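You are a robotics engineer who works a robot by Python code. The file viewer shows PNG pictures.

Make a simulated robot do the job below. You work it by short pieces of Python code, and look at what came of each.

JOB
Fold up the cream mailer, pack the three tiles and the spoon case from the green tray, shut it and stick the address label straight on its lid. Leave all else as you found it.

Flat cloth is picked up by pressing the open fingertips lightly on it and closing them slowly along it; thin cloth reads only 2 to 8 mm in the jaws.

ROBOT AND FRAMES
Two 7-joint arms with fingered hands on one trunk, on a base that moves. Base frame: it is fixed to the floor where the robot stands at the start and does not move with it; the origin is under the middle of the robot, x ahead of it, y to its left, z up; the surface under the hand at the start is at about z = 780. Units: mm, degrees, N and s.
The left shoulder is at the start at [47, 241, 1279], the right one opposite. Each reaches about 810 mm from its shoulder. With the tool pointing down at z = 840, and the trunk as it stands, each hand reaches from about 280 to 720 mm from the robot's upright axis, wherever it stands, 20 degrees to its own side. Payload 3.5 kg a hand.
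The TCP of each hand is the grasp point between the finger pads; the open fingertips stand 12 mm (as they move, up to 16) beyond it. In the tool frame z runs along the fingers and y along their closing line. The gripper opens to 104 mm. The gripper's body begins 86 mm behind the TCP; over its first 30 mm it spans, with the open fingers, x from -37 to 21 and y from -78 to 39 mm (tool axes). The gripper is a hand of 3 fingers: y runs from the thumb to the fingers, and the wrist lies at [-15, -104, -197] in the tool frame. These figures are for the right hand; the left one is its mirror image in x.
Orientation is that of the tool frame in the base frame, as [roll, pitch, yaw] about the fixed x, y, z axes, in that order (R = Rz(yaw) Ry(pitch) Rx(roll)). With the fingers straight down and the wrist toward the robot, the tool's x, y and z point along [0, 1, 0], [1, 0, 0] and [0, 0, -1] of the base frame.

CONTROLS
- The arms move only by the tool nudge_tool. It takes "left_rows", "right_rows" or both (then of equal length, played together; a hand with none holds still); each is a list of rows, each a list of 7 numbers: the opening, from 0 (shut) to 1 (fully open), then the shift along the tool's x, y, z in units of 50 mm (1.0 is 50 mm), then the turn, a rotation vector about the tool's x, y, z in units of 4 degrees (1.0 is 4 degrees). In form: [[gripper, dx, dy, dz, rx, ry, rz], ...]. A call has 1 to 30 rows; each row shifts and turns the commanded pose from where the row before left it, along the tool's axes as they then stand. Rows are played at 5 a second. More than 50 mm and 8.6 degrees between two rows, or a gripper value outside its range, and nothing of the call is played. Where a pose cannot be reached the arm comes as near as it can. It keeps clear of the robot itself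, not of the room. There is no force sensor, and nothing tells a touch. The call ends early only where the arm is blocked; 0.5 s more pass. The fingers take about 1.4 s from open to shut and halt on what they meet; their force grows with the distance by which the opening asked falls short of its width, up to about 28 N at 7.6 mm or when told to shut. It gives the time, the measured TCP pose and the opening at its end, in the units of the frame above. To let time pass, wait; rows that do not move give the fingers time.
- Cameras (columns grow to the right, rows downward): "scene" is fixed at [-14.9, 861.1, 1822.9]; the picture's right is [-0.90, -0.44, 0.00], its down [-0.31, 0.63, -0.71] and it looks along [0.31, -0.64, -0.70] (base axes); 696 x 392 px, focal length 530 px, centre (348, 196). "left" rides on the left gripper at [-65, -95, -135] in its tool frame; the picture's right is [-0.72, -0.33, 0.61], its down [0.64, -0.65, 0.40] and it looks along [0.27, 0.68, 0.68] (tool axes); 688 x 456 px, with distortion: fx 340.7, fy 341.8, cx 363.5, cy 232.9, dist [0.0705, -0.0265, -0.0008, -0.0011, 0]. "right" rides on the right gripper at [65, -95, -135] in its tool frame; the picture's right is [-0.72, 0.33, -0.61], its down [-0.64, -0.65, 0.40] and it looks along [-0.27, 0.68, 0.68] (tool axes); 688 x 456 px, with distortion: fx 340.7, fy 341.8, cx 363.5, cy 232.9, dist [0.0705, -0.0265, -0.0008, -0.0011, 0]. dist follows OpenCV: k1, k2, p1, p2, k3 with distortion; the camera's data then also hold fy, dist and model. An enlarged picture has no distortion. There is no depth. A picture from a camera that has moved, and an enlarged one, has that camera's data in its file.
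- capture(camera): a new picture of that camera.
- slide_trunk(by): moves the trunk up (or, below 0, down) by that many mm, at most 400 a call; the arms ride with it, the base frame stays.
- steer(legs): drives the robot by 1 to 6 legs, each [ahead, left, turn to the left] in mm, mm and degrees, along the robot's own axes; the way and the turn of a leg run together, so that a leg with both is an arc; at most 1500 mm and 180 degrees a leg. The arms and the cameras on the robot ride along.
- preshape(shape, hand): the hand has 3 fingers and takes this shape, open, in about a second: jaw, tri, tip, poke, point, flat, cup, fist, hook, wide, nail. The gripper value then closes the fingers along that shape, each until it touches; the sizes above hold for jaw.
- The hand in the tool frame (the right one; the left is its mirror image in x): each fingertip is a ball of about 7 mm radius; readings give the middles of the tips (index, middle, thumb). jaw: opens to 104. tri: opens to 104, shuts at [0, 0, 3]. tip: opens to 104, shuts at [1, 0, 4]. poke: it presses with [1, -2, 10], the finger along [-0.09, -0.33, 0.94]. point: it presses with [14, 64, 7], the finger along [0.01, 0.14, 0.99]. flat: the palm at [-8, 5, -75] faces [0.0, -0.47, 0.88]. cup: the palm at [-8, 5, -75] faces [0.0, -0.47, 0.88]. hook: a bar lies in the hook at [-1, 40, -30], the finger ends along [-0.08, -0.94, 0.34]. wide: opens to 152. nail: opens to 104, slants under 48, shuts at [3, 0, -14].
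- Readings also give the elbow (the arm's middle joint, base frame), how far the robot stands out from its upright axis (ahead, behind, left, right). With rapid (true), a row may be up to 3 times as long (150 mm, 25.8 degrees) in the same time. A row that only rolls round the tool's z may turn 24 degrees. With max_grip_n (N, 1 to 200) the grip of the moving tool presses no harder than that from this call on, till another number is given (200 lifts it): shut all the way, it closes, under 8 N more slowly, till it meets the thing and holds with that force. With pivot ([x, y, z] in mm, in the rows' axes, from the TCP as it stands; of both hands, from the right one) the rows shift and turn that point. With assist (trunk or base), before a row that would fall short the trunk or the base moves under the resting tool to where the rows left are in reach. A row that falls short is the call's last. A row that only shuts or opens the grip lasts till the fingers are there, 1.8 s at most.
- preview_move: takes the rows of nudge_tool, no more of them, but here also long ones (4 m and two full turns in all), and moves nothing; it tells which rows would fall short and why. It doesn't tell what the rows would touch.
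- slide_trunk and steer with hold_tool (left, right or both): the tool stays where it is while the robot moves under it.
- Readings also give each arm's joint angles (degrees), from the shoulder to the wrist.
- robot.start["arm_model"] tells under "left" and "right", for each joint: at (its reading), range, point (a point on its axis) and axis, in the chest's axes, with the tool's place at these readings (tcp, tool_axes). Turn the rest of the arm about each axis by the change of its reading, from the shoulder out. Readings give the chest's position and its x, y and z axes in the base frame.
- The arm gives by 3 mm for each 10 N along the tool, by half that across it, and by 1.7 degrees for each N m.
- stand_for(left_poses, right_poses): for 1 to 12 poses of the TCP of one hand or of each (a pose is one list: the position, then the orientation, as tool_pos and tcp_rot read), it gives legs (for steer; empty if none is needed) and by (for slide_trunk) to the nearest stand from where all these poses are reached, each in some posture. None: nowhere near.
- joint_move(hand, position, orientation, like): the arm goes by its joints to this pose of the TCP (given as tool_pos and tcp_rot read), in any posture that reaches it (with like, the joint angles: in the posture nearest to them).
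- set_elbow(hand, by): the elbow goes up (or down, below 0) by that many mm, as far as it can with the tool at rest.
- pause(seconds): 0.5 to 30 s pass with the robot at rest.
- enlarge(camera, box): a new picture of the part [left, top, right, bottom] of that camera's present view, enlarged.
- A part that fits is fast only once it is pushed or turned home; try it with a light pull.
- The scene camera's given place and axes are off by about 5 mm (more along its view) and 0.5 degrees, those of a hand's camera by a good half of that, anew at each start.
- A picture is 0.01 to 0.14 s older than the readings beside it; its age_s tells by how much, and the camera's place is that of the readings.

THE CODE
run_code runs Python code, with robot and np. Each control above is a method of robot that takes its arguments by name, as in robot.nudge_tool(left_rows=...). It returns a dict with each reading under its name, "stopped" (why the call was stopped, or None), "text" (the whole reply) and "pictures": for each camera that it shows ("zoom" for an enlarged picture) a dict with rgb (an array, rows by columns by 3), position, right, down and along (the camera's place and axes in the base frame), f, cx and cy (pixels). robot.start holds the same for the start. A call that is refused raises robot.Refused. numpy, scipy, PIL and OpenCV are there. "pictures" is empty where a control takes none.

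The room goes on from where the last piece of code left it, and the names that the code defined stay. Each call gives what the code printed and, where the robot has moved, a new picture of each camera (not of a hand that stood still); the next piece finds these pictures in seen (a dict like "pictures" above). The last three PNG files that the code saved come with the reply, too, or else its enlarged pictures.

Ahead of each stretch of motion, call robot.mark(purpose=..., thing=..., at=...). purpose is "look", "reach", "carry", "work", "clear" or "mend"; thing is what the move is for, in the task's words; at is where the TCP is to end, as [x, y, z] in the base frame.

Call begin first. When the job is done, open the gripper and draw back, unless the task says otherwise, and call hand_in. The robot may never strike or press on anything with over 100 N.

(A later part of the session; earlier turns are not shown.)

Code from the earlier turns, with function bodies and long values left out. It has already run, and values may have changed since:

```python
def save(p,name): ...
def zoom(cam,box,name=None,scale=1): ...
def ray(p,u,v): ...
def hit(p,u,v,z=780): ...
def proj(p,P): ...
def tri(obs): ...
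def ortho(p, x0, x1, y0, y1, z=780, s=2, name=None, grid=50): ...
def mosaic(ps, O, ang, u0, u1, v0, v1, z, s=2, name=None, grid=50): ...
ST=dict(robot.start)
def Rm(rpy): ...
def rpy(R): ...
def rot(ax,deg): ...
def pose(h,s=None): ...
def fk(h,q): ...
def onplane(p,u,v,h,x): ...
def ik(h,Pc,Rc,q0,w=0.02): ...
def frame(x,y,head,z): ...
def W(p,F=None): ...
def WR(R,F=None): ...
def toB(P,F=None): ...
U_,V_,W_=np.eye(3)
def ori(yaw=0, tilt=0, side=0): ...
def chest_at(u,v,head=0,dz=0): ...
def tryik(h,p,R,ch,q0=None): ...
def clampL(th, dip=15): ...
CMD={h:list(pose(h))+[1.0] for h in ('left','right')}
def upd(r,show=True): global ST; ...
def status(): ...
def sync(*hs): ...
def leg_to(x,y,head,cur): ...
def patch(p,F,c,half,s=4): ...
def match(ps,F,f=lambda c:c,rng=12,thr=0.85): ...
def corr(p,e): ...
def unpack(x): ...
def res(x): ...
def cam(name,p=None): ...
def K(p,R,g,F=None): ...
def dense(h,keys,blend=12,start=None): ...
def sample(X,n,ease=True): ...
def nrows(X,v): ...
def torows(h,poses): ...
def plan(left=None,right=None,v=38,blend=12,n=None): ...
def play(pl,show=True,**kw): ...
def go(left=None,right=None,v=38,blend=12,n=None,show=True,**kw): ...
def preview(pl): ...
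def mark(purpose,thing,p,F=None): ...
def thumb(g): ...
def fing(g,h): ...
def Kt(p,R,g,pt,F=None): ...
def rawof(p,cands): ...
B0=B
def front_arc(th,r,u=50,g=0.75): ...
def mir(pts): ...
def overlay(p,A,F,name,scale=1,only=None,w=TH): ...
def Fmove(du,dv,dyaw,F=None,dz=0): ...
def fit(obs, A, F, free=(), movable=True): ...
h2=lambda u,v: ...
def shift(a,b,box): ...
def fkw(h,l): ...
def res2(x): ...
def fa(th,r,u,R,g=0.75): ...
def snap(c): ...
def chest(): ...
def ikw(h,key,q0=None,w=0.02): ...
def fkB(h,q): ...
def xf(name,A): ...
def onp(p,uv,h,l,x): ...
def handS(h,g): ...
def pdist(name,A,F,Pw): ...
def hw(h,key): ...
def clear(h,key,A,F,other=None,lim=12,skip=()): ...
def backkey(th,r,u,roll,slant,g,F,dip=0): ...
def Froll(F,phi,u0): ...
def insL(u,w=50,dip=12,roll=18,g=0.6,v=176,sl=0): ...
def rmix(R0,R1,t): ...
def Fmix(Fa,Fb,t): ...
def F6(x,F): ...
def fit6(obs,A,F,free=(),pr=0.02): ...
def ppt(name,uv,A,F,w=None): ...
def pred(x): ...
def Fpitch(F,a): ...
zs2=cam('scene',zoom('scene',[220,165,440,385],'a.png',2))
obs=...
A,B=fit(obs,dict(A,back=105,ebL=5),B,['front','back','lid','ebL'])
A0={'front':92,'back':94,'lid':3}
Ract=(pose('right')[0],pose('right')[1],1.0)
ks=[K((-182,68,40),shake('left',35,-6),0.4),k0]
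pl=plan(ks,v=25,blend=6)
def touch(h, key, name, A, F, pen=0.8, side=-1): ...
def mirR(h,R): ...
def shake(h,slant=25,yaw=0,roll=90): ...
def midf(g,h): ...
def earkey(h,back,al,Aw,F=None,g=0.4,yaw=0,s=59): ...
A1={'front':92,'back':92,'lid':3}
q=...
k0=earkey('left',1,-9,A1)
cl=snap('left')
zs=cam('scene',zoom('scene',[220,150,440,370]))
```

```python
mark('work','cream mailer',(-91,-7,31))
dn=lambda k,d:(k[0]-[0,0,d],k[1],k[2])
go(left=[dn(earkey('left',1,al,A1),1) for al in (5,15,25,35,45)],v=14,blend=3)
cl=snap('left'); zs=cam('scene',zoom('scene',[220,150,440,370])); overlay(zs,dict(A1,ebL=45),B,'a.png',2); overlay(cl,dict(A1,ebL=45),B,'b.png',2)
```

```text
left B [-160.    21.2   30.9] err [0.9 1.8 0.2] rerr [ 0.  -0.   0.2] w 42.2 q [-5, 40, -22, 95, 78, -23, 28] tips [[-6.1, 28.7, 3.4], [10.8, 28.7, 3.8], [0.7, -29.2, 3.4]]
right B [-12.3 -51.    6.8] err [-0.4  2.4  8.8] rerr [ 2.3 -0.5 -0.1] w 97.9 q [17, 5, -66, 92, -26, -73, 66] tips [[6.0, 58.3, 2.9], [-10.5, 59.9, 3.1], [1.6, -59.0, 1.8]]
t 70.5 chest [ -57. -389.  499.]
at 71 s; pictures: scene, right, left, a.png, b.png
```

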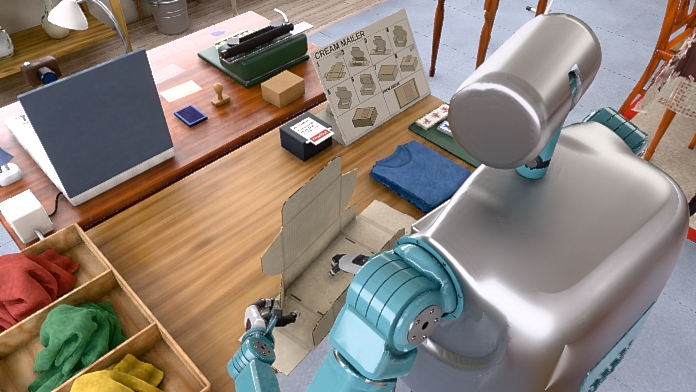

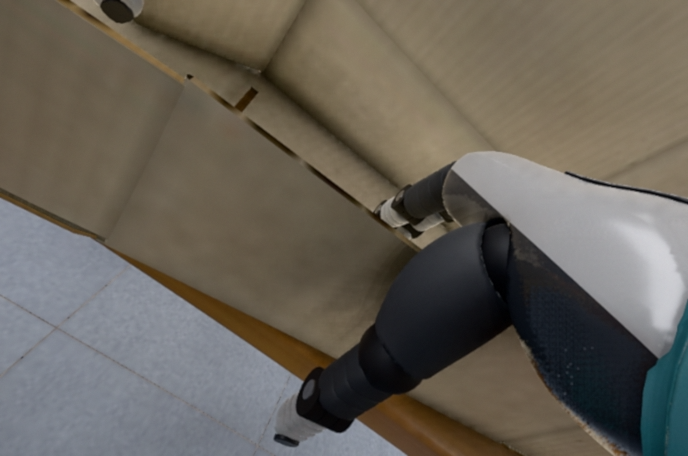

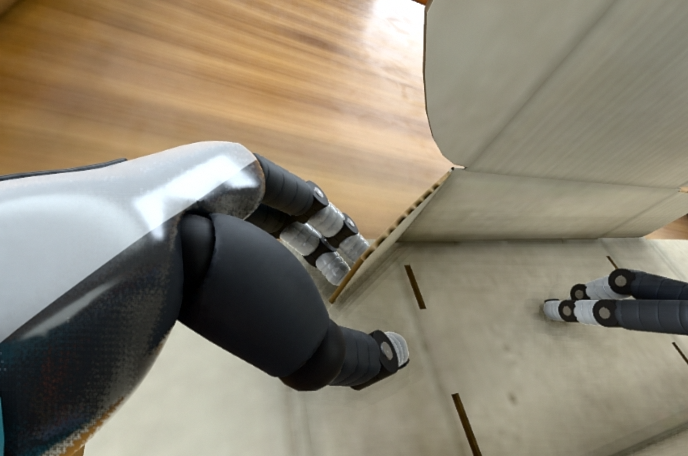

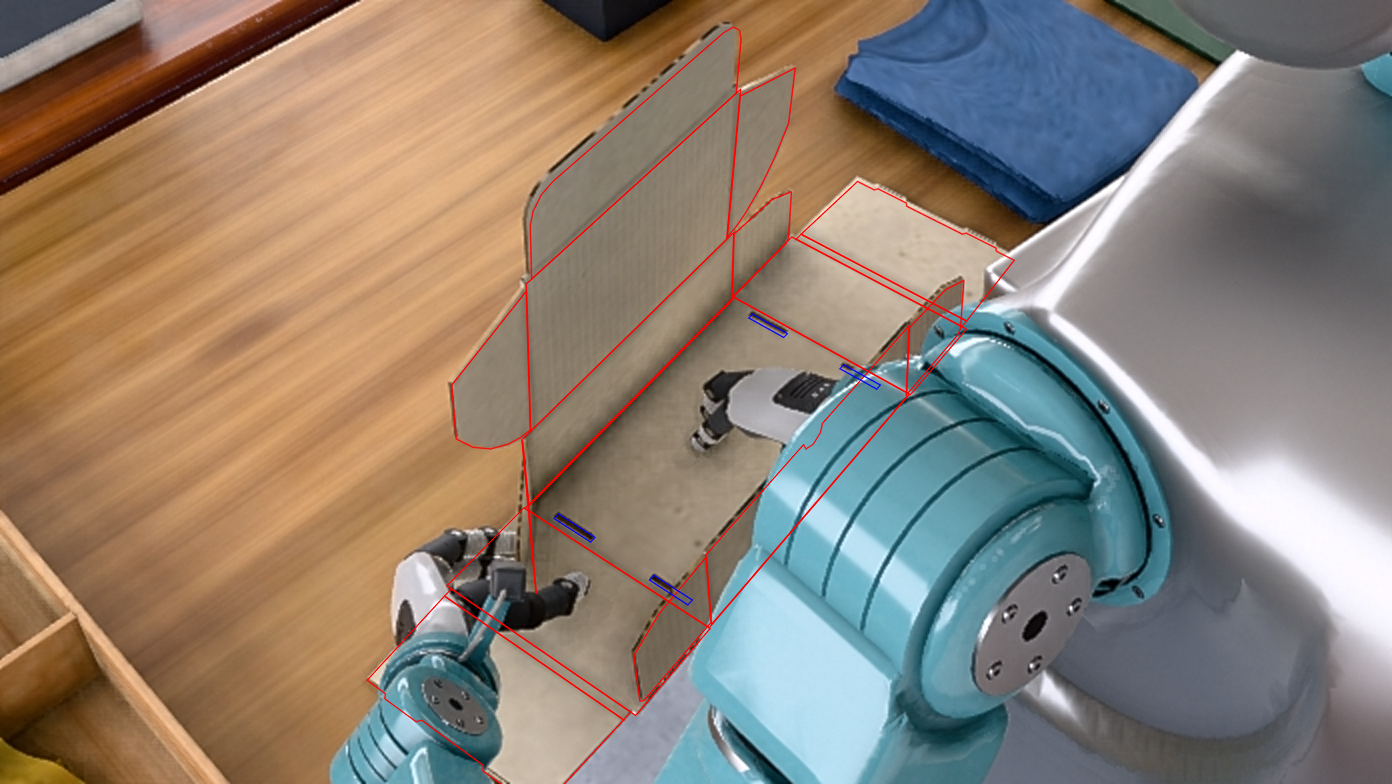

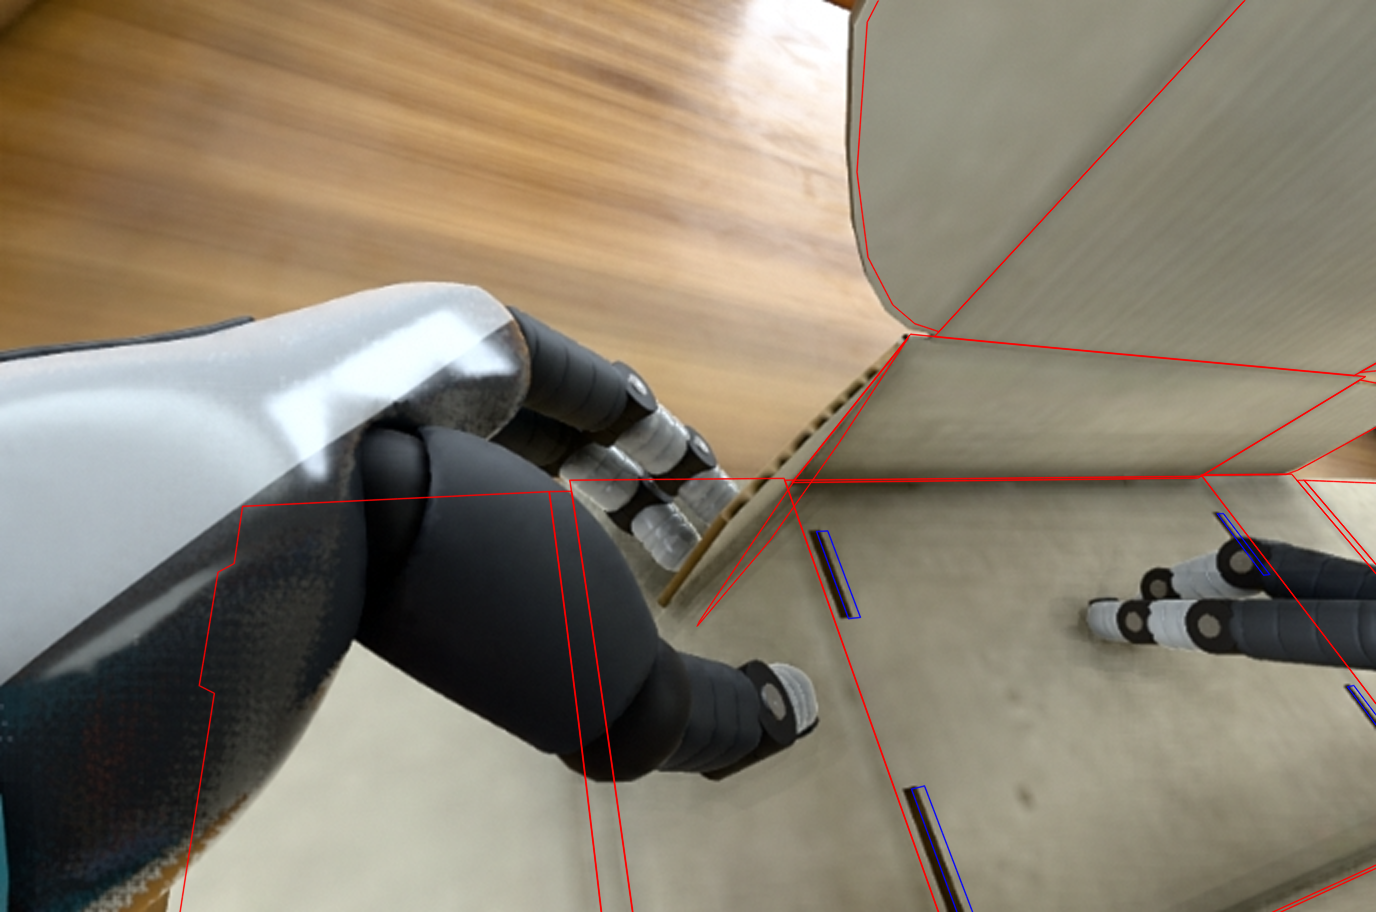

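```python
pl=plan([earkey('left',1,al,A1) for al in (55,70,85,100,115,128)],v=17,blend=3); pl['left']+=[pl['left'][-1]]*2; play(pl)
cl1=snap('left')
mark('reach','cream mailer',(-172,-67,21))
go(left=[K((-125,-10,31),shake('left',24,0,88),0.4),K((-185,-22,29),shake('left',30,0,96),0.4)],v=25,blend=4)
cl=snap('left'); zs=cam('scene',zoom('scene',[230,240,390,360]))
on=['base','back','ebL','front','efL']
overlay(cl1,dict(A1,ebL=125),B,'a.png',2,only=on,w=0); overlay(zs,dict(A1,ebL=88),B,'b.png',2,only=on,w=0); overlay(cl,dict(A1,ebL=88),B,'c.png',2,only=on,w=0)
```

```text
left B [-87.   -5.2  32.2] err [0.8 0.8 0.7] rerr [-0.1  0.1  0. ] w 41.3 q [-10, 22, -17, 91, 101, -20, -12] tips [[-5.8, 27.5, 4.4], [10.8, 28.7, 3.8], [0.7, -29.2, 3.4]]
right B [-12.3 -51.1   6.6] err [-0.4  2.3  8.6] rerr [ 2.3 -0.4 -0.3] w 103.9 q [17, 5, -66, 92, -26, -73, 66] tips [[6.0, 58.3, 2.9], [-10.5, 59.9, 3.1], [-1.0, -60.2, 2.5]]
t 73.0 chest [ -57. -389.  499.]
left B [-185.4  -21.7   30. ] err [-0.4  0.3  1. ] rerr [ 0.1 -0.2  0.1] w 42.0 q [-21, 22, 1, 94, 110, -30, -34] tips [[-5.3, 27.8, 4.7], [10.8, 28.7, 3.8], [0.7, -29.2, 3.4]]
right B [-12.3 -51.1   6.7] err [-0.4  2.3  8.7] rerr [ 2.3 -0.4 -0.3] w 104.0 q [17, 5, -66, 92, -26, -73, 66] tips [[6.0, 58.3, 2.9], [-10.5, 59.9, 3.1], [-1.0, -60.2, 2.5]]
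t 74.5 chest [ -57. -389.  499.]
at 75 s; pictures: scene, right, left, a.png, b.png, c.png
```

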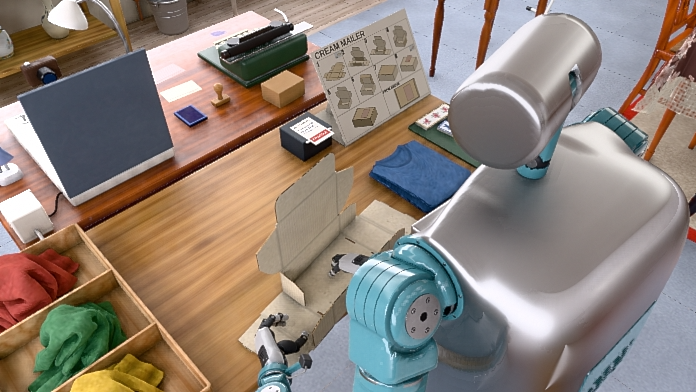

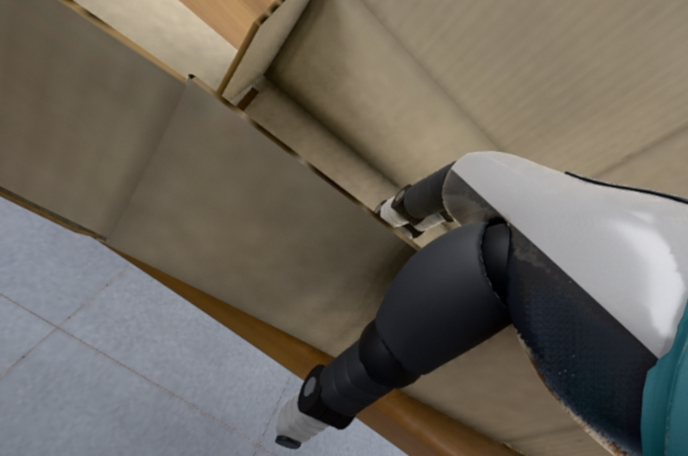

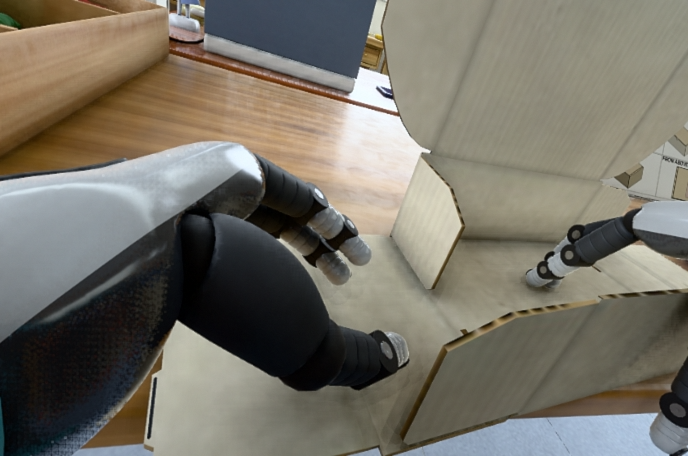

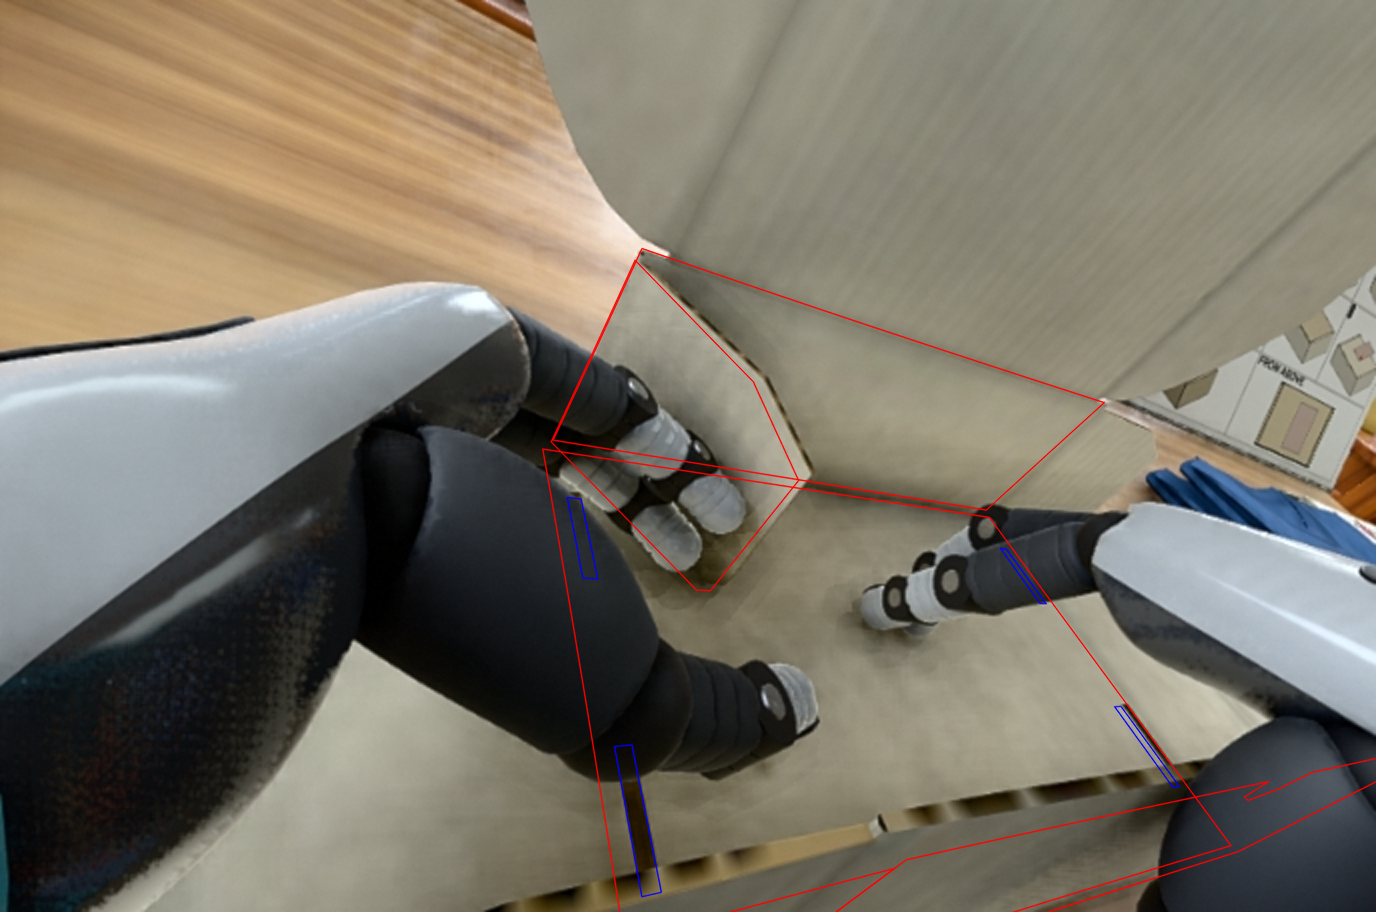

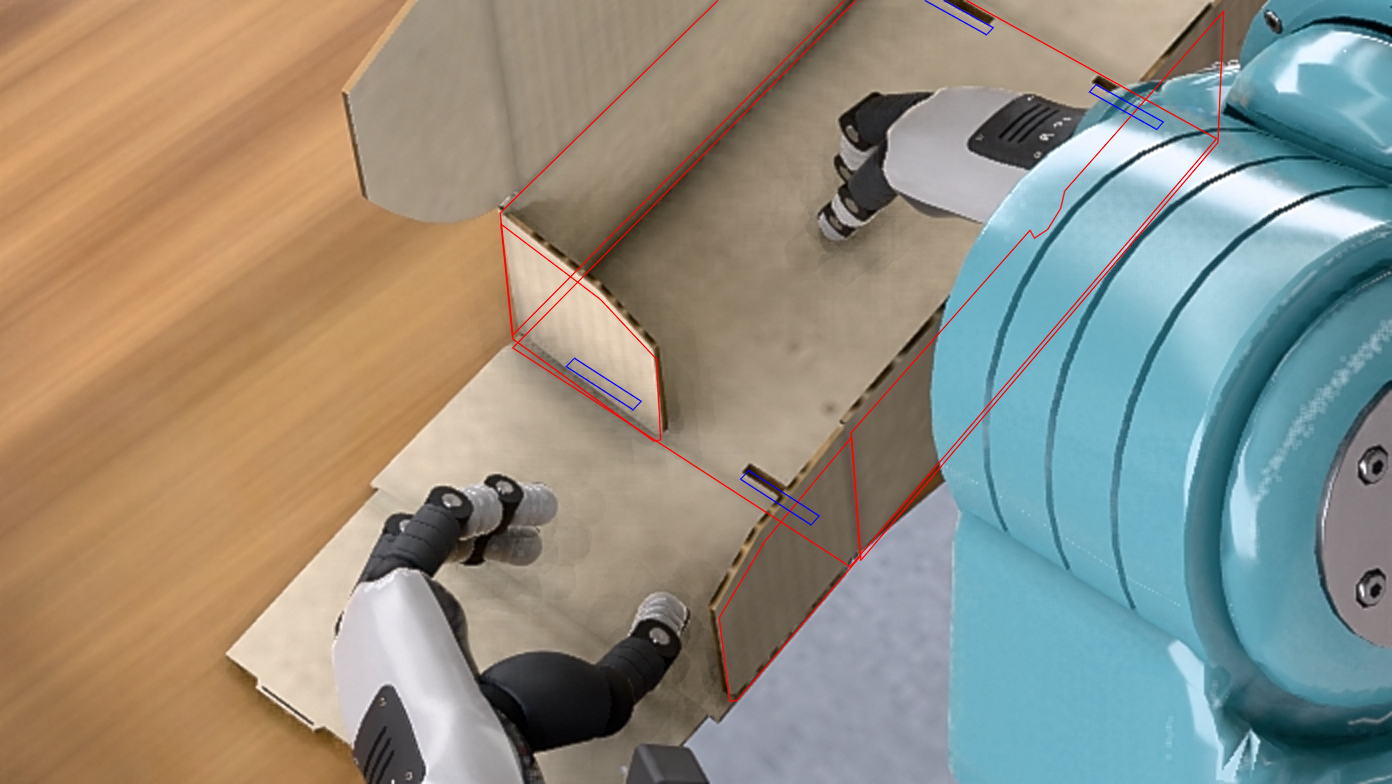

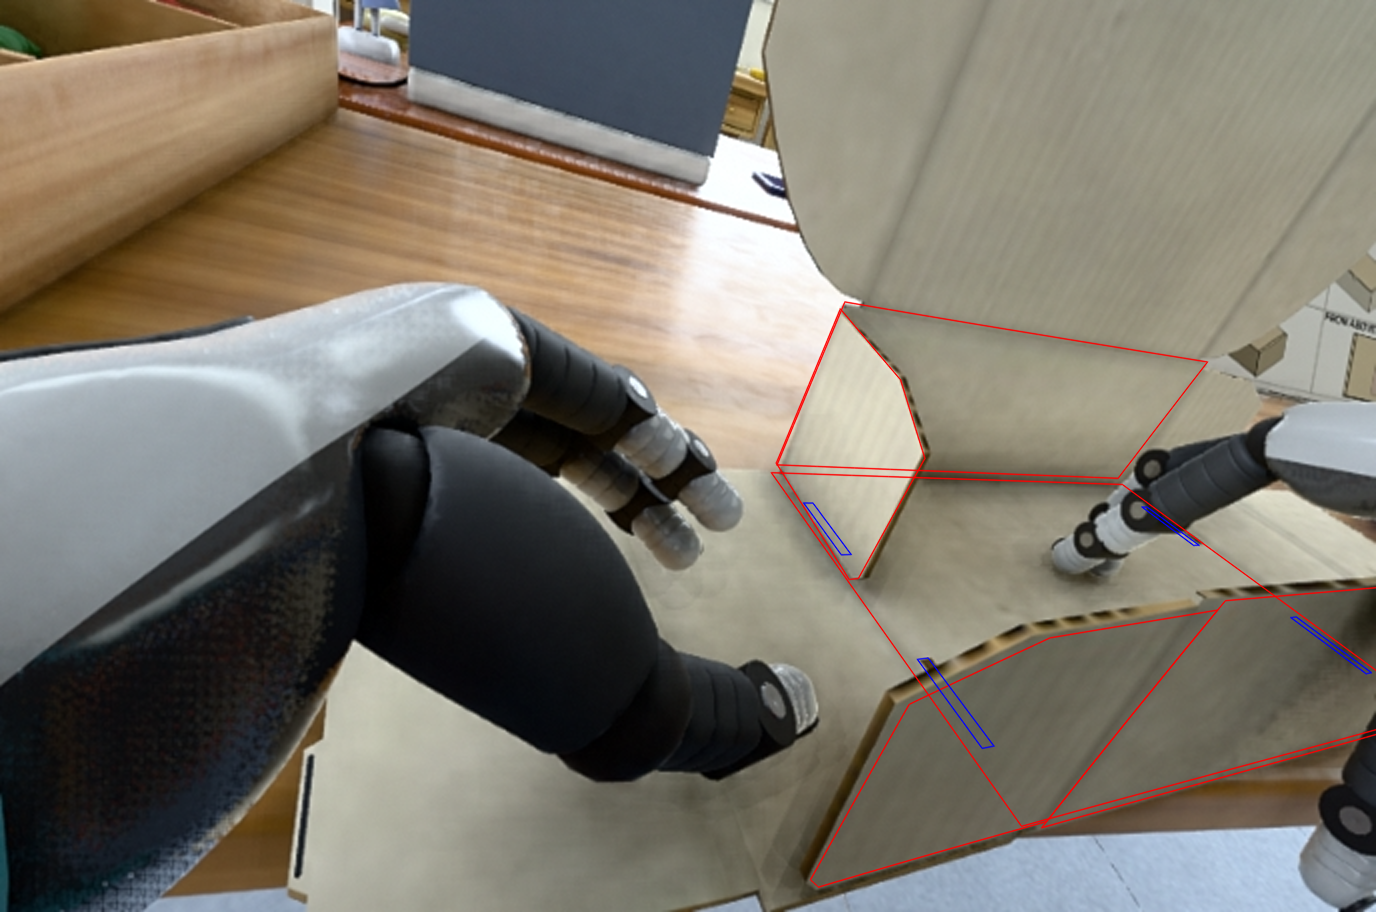

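```python
A1={'front':92,'back':92,'lid':3,'ebL':88}
def rockR(deg):
    P,R,g=CMD['right']; c=P+R@fing(1,'right'); Q=rot(R[:,0],-deg); return (c+Q@(P-c),Q@R,g)
Rh2=rockR(4.5); print(B[1].T@Rh2[1][:,2], toB(Rh2[0]))
d_=Rh2[0]-CMD['right'][0]; Ract=(pose('right')[0]+d_,rot(Rh2[1][:,0],-4.5)@pose('right')[1],1.0); print(clear('right',Ract,A1,B))
ks=[earkey('left',0,al,A1,yaw=np.interp(al,[20,90],[5,18])) for al in (-10,5,20,35,50,65,80,95,110,120,128)]
for al,k in zip((-10,5,20,35,50,65,80,95,110,120,128),ks): print(al,toB(k[0]).round(),clear('left',k,dict(A1,efL=max(al,0)),B,Ract,lim=5))
via=[K((-208,-45,27),shake('left',33,3,100),0.4),K((-203,-72,25),shake('left',35,5,103),0.4),ks[0]]
pl=plan(via,[Rh2],v=24,blend=5); preview(pl)
for a in pl['left']: print(toB(a[0]).round(),clear('left',a,A1,B,Ract,lim=6))
```

```text
[ 0.02380831  0.14587936 -0.98901586] [-11.864361   -53.17652118  -6.6367516 ]
ftip-base:-1 thumb-front:-1 ftip-TABLE:2 palm-front:2 fing-base:8 thumb-TABLE:9 ttip-TABLE:10 fing-TABLE:11
-10 [-174.  -69.   21.] 
5 [-177.  -53.   21.] ttip-efL:-1 ttip-sideL:2 thumb-efL:5
20 [-176.  -38.   21.] ttip-efL:-1 ttip-sideL:2 ttip-TABLE:5
35 [-172.  -23.   21.] ttip-efL:-1 ttip-sideL:2
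50 [-165.  -11.   21.] ttip-efL:-1 ttip-sideL:3 ftip-sideL:5
65 [-155.   -1.   21.] ttip-efL:-1 ftip-sideL:4 ttip-sideL:4
80 [-143.    6.   21.] ttip-efL:-1 ftip-sideL:3
95 [-128.    9.   21.] ttip-efL:-1 ftip-sideL:2 fing-sideL:4
110 [-113.    8.   21.] ftip-ebL:-7 fing-ebL:-1 ttip-efL:-1 ftip-sideL:1 fing-sideL:3 ftip-base:3 ftip-TABLE:4 thumb-efL:4
120 [-103.    6.   21.] fing-ebL:-7 ftip-ebL:-6 ttip-efL:-1 ftip-base:1 ftip-sideL:2 fing-sideL:3 thumb-efL:3 fing-base:4 ftip-TABLE:4
128 [-95.   2.  21.] fing-ebL:-8 ttip-efL:-1 ftip-base:1 thumb-efL:1 ftip-ebL:2 fing-base:3 fing-sideL:4 ftip-TABLE:4
6 every row is in reach
left fingertips at the last pose, as now bent (base frame): [[339.0, 340.0, 811.0], [342.0, 350.0, 798.0], [284.0, 349.0, 794.0]]
right fingertips at the last pose, as now bent (base frame): [[357.0, 174.0, 780.0], [352.0, 158.0, 779.0], [244.0, 207.0, 763.0]]
[-189.  -26.   29.] 
[-202.  -39.   28.] 
[-206.  -57.   26.] 
[-197.  -71.   24.] 
[-180.  -70.   22.] 
[-174.  -69.   21.] ftip-sideL:6
at 75 s; pictures: scene
```

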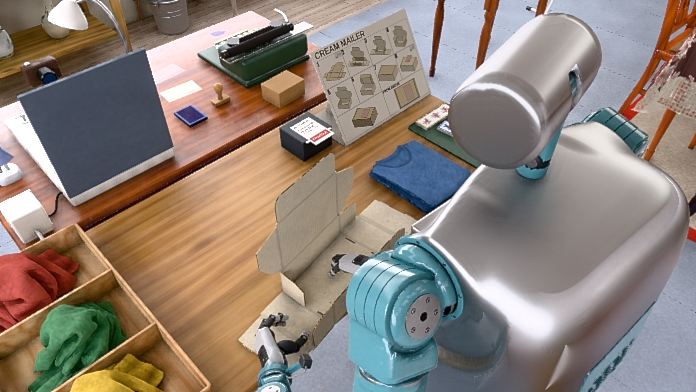

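```python
Rh2=rockR(4.0); Rh2=(Rh2[0]+[0,0,2],Rh2[1],1.0)
mark('work','cream mailer',(-95,2,21))
p1=plan(via,[Rh2],v=24,blend=5); p2=sample(dense('left',ks[1:5],3,start=ks[0]),6)
play({'left':p1['left']+p2,'right':p1['right']+[Rh2]*6})
cl=snap('left'); zs=cam('scene',zoom('scene',[230,240,390,360]))
overlay(zs,dict(A1,efL=50),B,'b.png',2,only=on,w=0); overlay(cl,dict(A1,efL=50),B,'c.png',2,only=on,w=0)
```

```text
left B [-164.6  -10.2   21.7] err [0.5 0.4 0.9] rerr [-0.2  0.1 -0.1] w 41.8 q [-22, 13, 0, 95, 112, -19, -46] tips [[-5.3, 27.8, 4.7], [10.8, 28.7, 3.8], [-0.2, -28.3, 3.5]]
right B [-11.  -51.    2.9] err [0.9 2.2 7. ] rerr [ 1.6 -0.2  0.2] w 103.4 q [16, 5, -67, 91, -30, -71, 69] tips [[6.0, 58.3, 2.9], [-11.0, 58.5, 3.2], [-1.0, -60.2, 2.5]]
t 77.6 chest [ -57. -389.  500.]
at 78 s; pictures: scene, right, left, b.png, c.png
```

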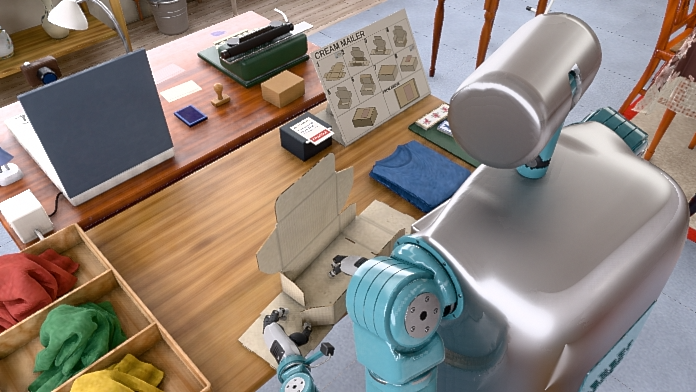

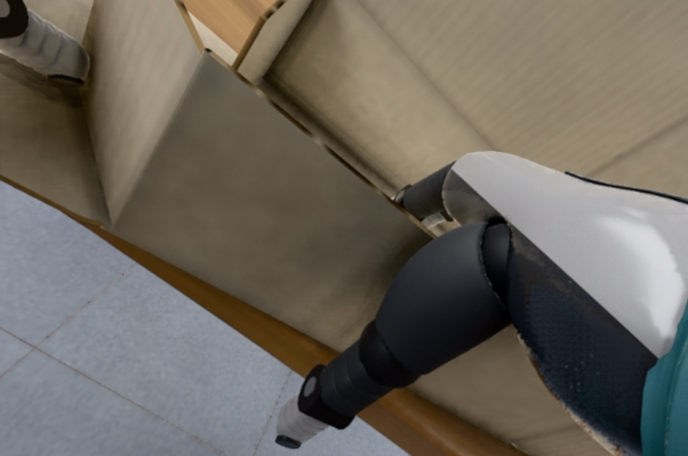

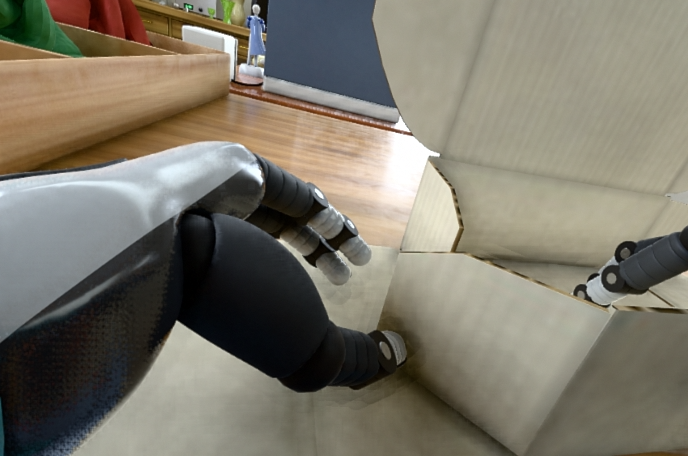

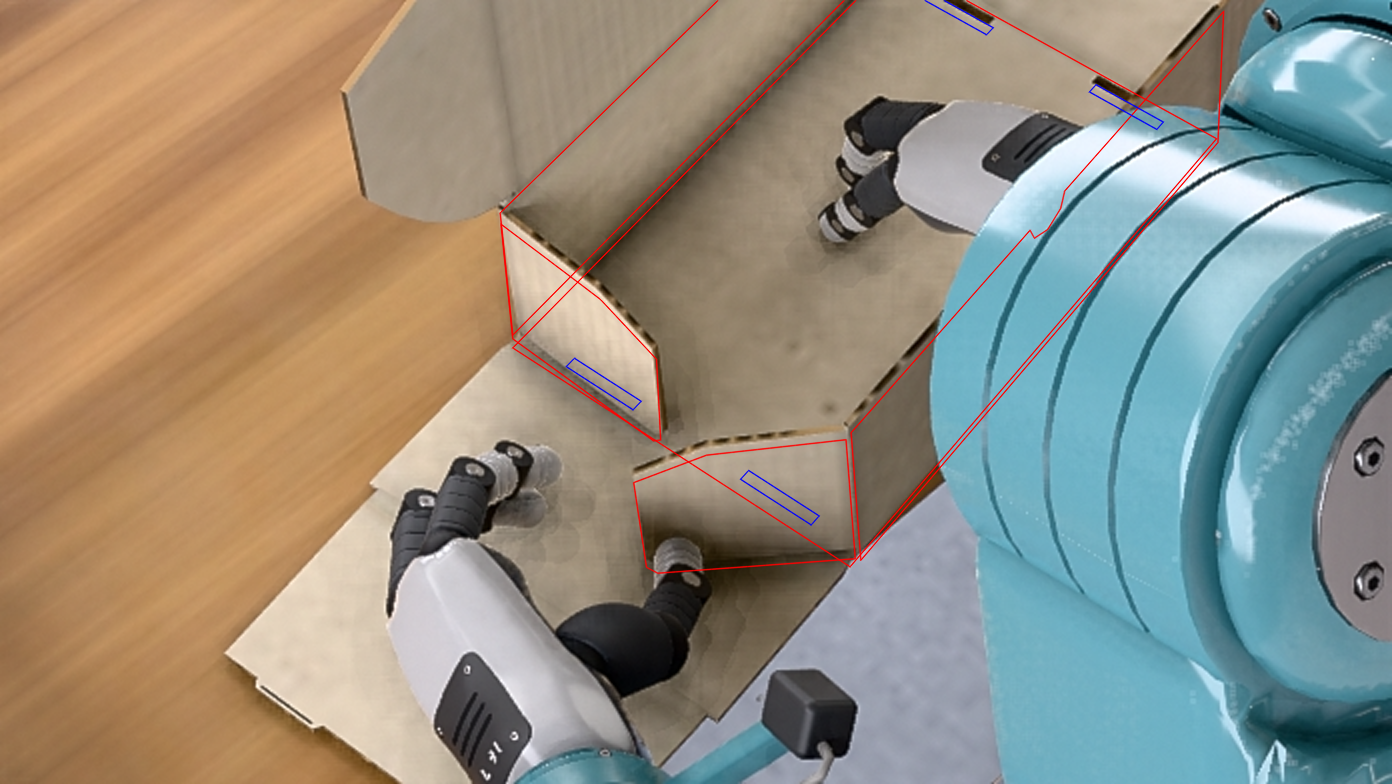

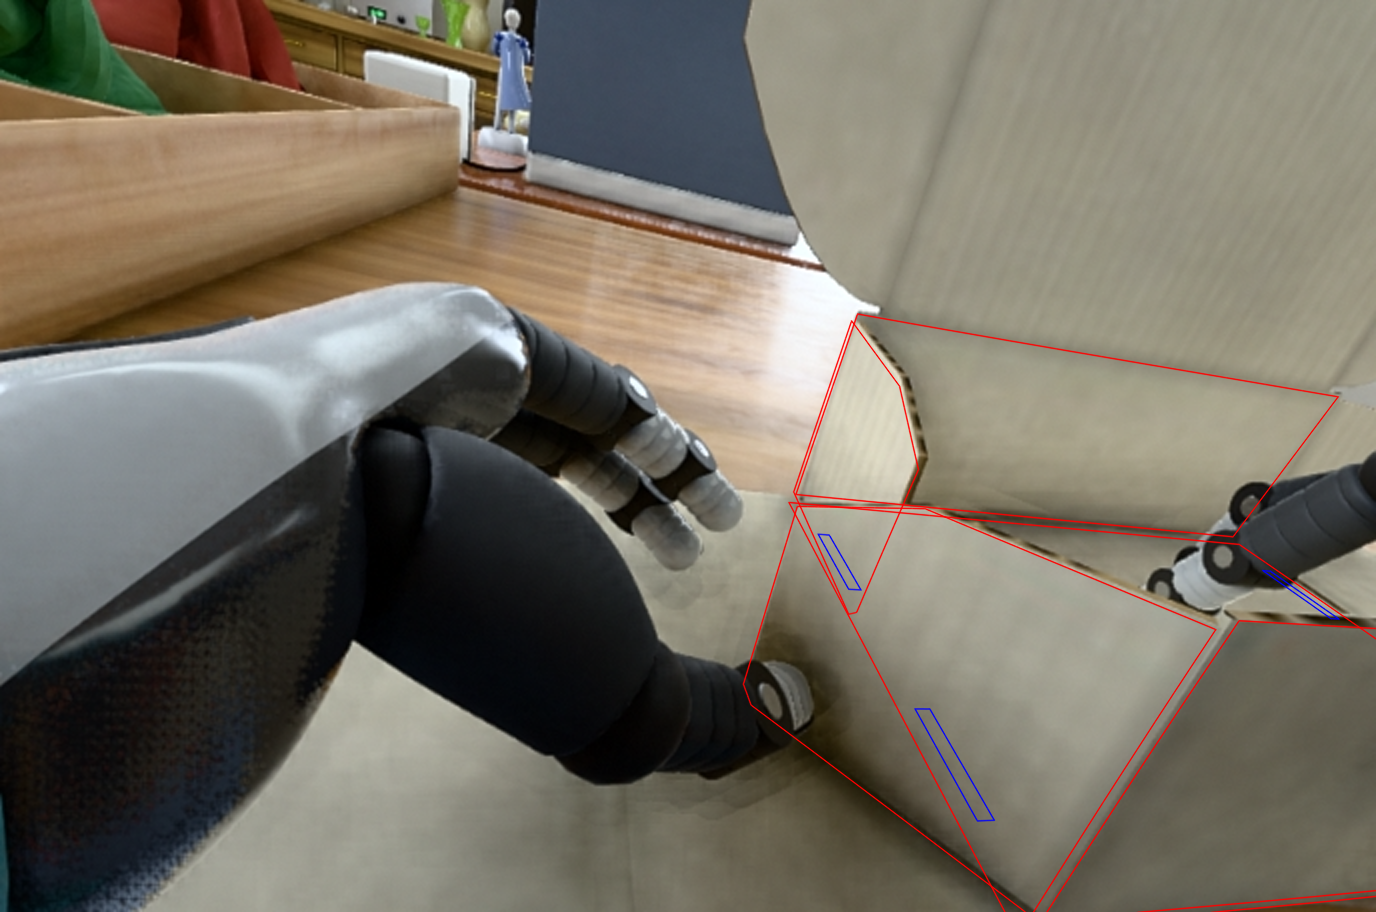

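```python
pl=plan(ks[5:],v=17,blend=3); pl['left']+=[pl['left'][-1]]*2; play(pl,False)
mark('reach','cream mailer',(-70,20,180))
Lup=K((-150,-5,60),shake('left',20,12,92),0.4)
go(left=[K((-135,4,26),shake('left',22,16,94),0.4),Lup],v=25,blend=6)
cl=snap('left'); zs=cam('scene',zoom('scene',[220,150,440,370])); A1={'front':92,'back':92,'lid':2,'ebL':88,'efL':88}
overlay(zs,A1,B,'b.png',2); overlay(cl,A1,B,'c.png',2,only=on+['lid','flapL'],w=0)
Ract=(pose('right')[0],pose('right')[1],1.0)
def lidkey(b,l,u=-55,r=112):
    A_=dict(A1,back=b,lid=l); p=toB(ppt('lid',(u,151+r),A_,B)); k=Kt(p+[0,-25,0],shake('left',10,15,90),0.4,fing(.4,'left'))
    return touch('left',k,'lid',A_,B,side=1),A_
q=ST['left_joint angles']
for b,l in [(92,2),(85,-6),(78,-14)]:
    k,A_=lidkey(b,l); q,e,a=ikw('left',k,q); print(toB(k[0]).round(),q.round(),round(e),clear('left',k,A_,B,Ract,lim=25))
```

```text
left B [-148.5   -5.2   61.4] err [ 1.5 -0.2  1.4] rerr [ 0.   0.1 -0. ] w 41.6 q [-22, 19, -5, 99, 118, -17, -31] tips [[-6.3, 27.4, 4.8], [10.8, 28.7, 3.8], [-0.2, -29.2, 3.1]]
right B [-10.9 -50.9   3.4] err [1.  2.3 7.5] rerr [ 1.9 -0.3 -0. ] w 103.9 q [16, 6, -67, 92, -30, -71, 69] tips [[6.0, 58.3, 2.9], [-10.4, 59.4, 4.2], [-1.0, -60.2, 2.5]]
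t 81.6 chest [ -56. -390.  498.]
[-51.  15. 192.] [ -9.  30. -30. 119. 141.  18. -38.] 0 fing-lid:-1 fing-flapL:0 fing-tuck:12 ftip-lid:15
[-51.  52. 189.] [ -2.  32. -31. 114. 145.  17. -37.] 0 fing-lid:-1 fing-flapL:0 ftip-lid:15 fing-tuck:20
[-51.  87. 179.] [  4.  31. -32. 106. 146.  14. -36.] 0 fing-lid:-1 fing-flapL:0 ftip-lid:12
at 82 s; pictures: scene, left, b.png, c.png
```

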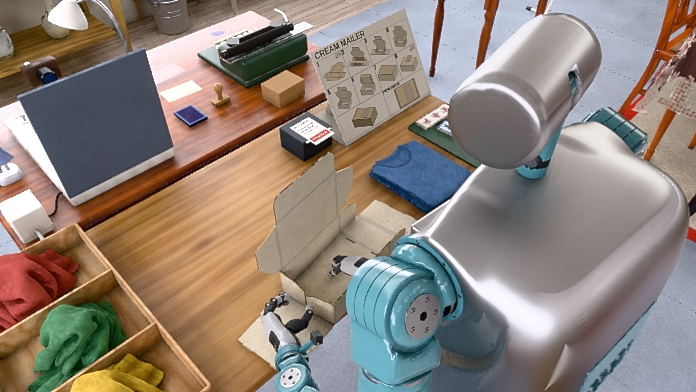

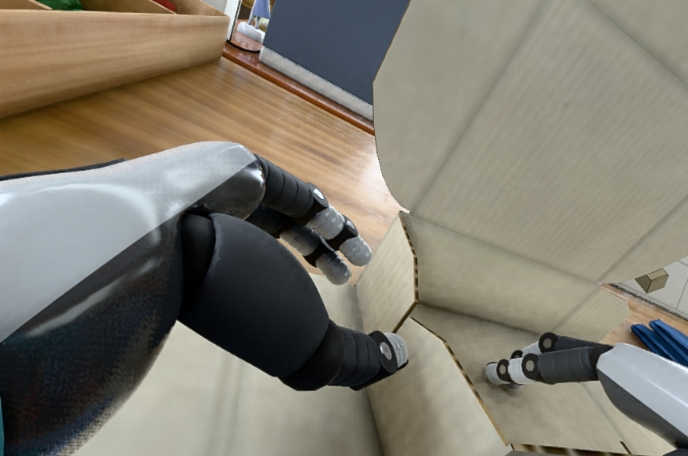

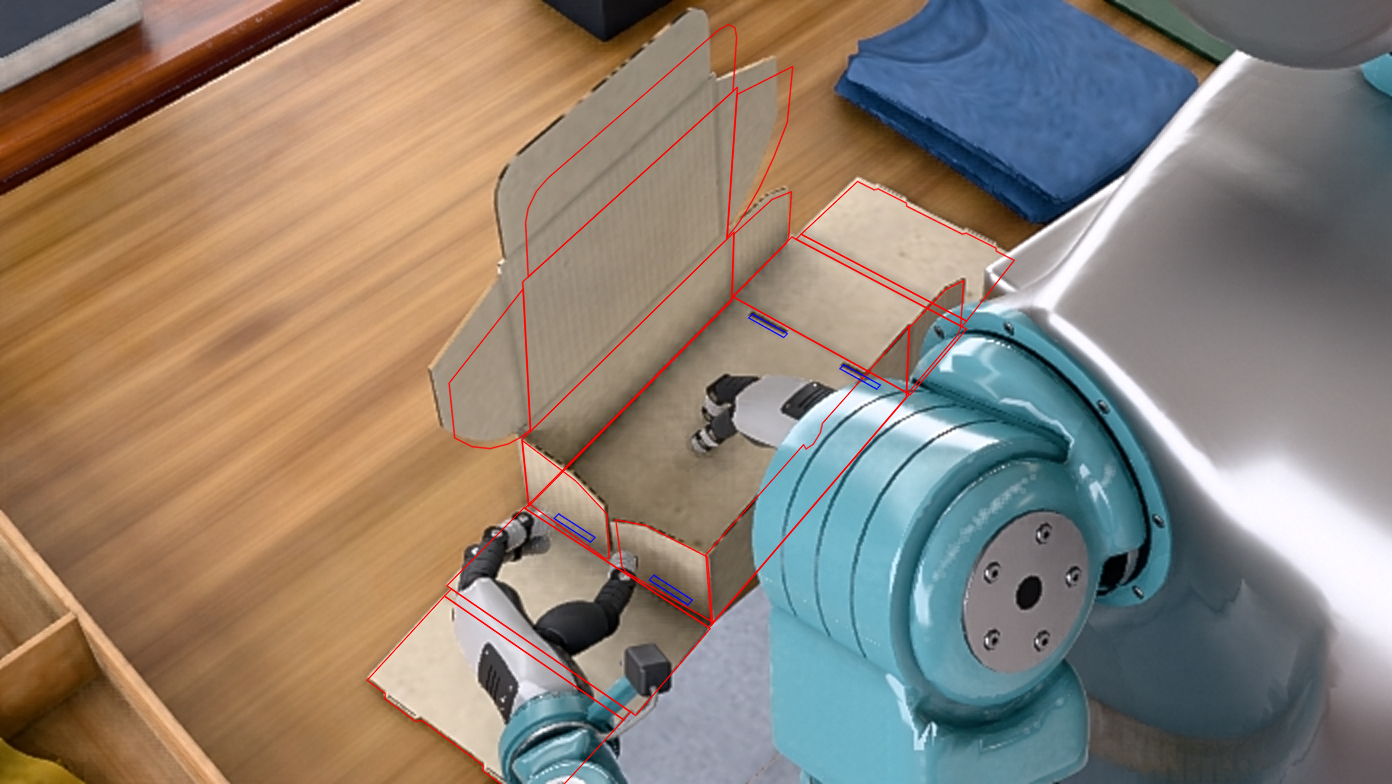

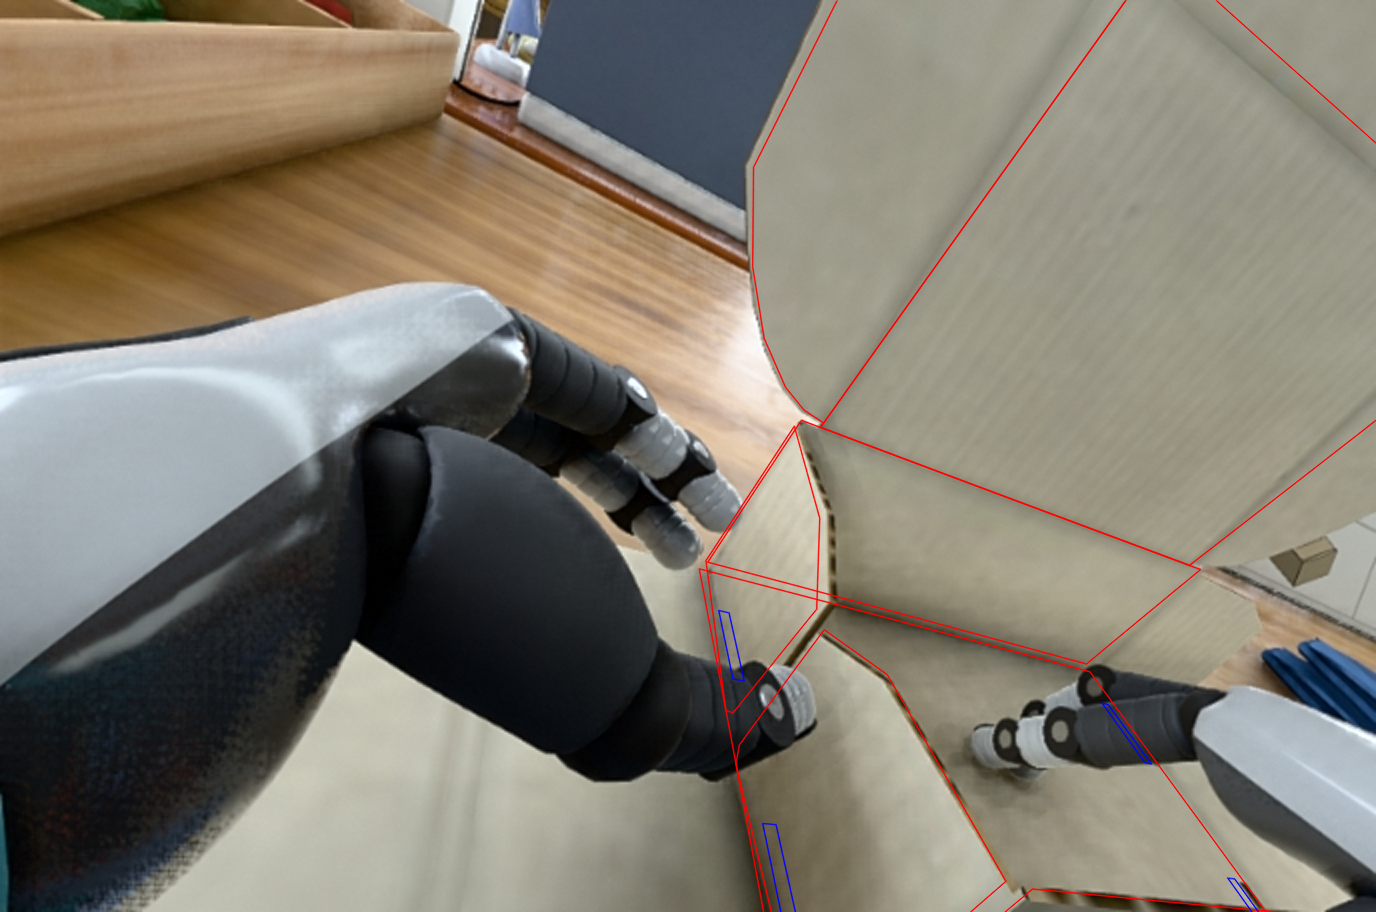

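```python
zs3=cam('scene',zoom('scene',[250,240,366,345],'a.png',2)); zs4=cam('scene',zoom('scene',[270,145,390,265],'b.png',2))
obs=[(zs,'base',(108.6,56),h2(751,313)),(zs,'base',(108.6,24.6),h2(785,332)),(zs,'inR',(269.4,70.7),h2(859,177)),(zs,'inL',(-269.4,70.7),h2(368,678)),(zs,'flapL',(-169.8,270.8),h2(433,368)),(zs,'flapR',(169.8,270.8),h2(776,60)),(zs,'lid',(-104.6,300.4),h2(502,265)),(zs,'ebR',(184,133.4),h2(789,189)),
(cl,'flapL',(-169.8,216.6),h2(750,167)),(cl,'lid',(-104.6,152),h2(820,423)),(cl,'ebL',(-184,133.4),h2(830,603),0),(cl,'efL',(-184,-133.4),h2(821,633),0),(cl,'front',(-112.9,-151.5),h2(1025,897),0)]
A,B=fit(obs,A1,B,['back','lid','ebL','efL','front'])
overlay(zs3,A,B,'a.png',2); overlay(zs4,A,B,'b.png',2)
```

```text
shift [ 1.   0.4 -0. ] {'back': np.float64(90.1), 'lid': np.float64(-1.5), 'ebL': np.float64(90.6), 'efL': np.float64(86.3), 'front': np.float64(91.5)} res mm [0.8 1.2 2.6 0.5 1.3 2.2 1.3 0.4 1.2 1.9 0.9 1.5 3. ]
at 82 s; pictures: a.png, b.png
```

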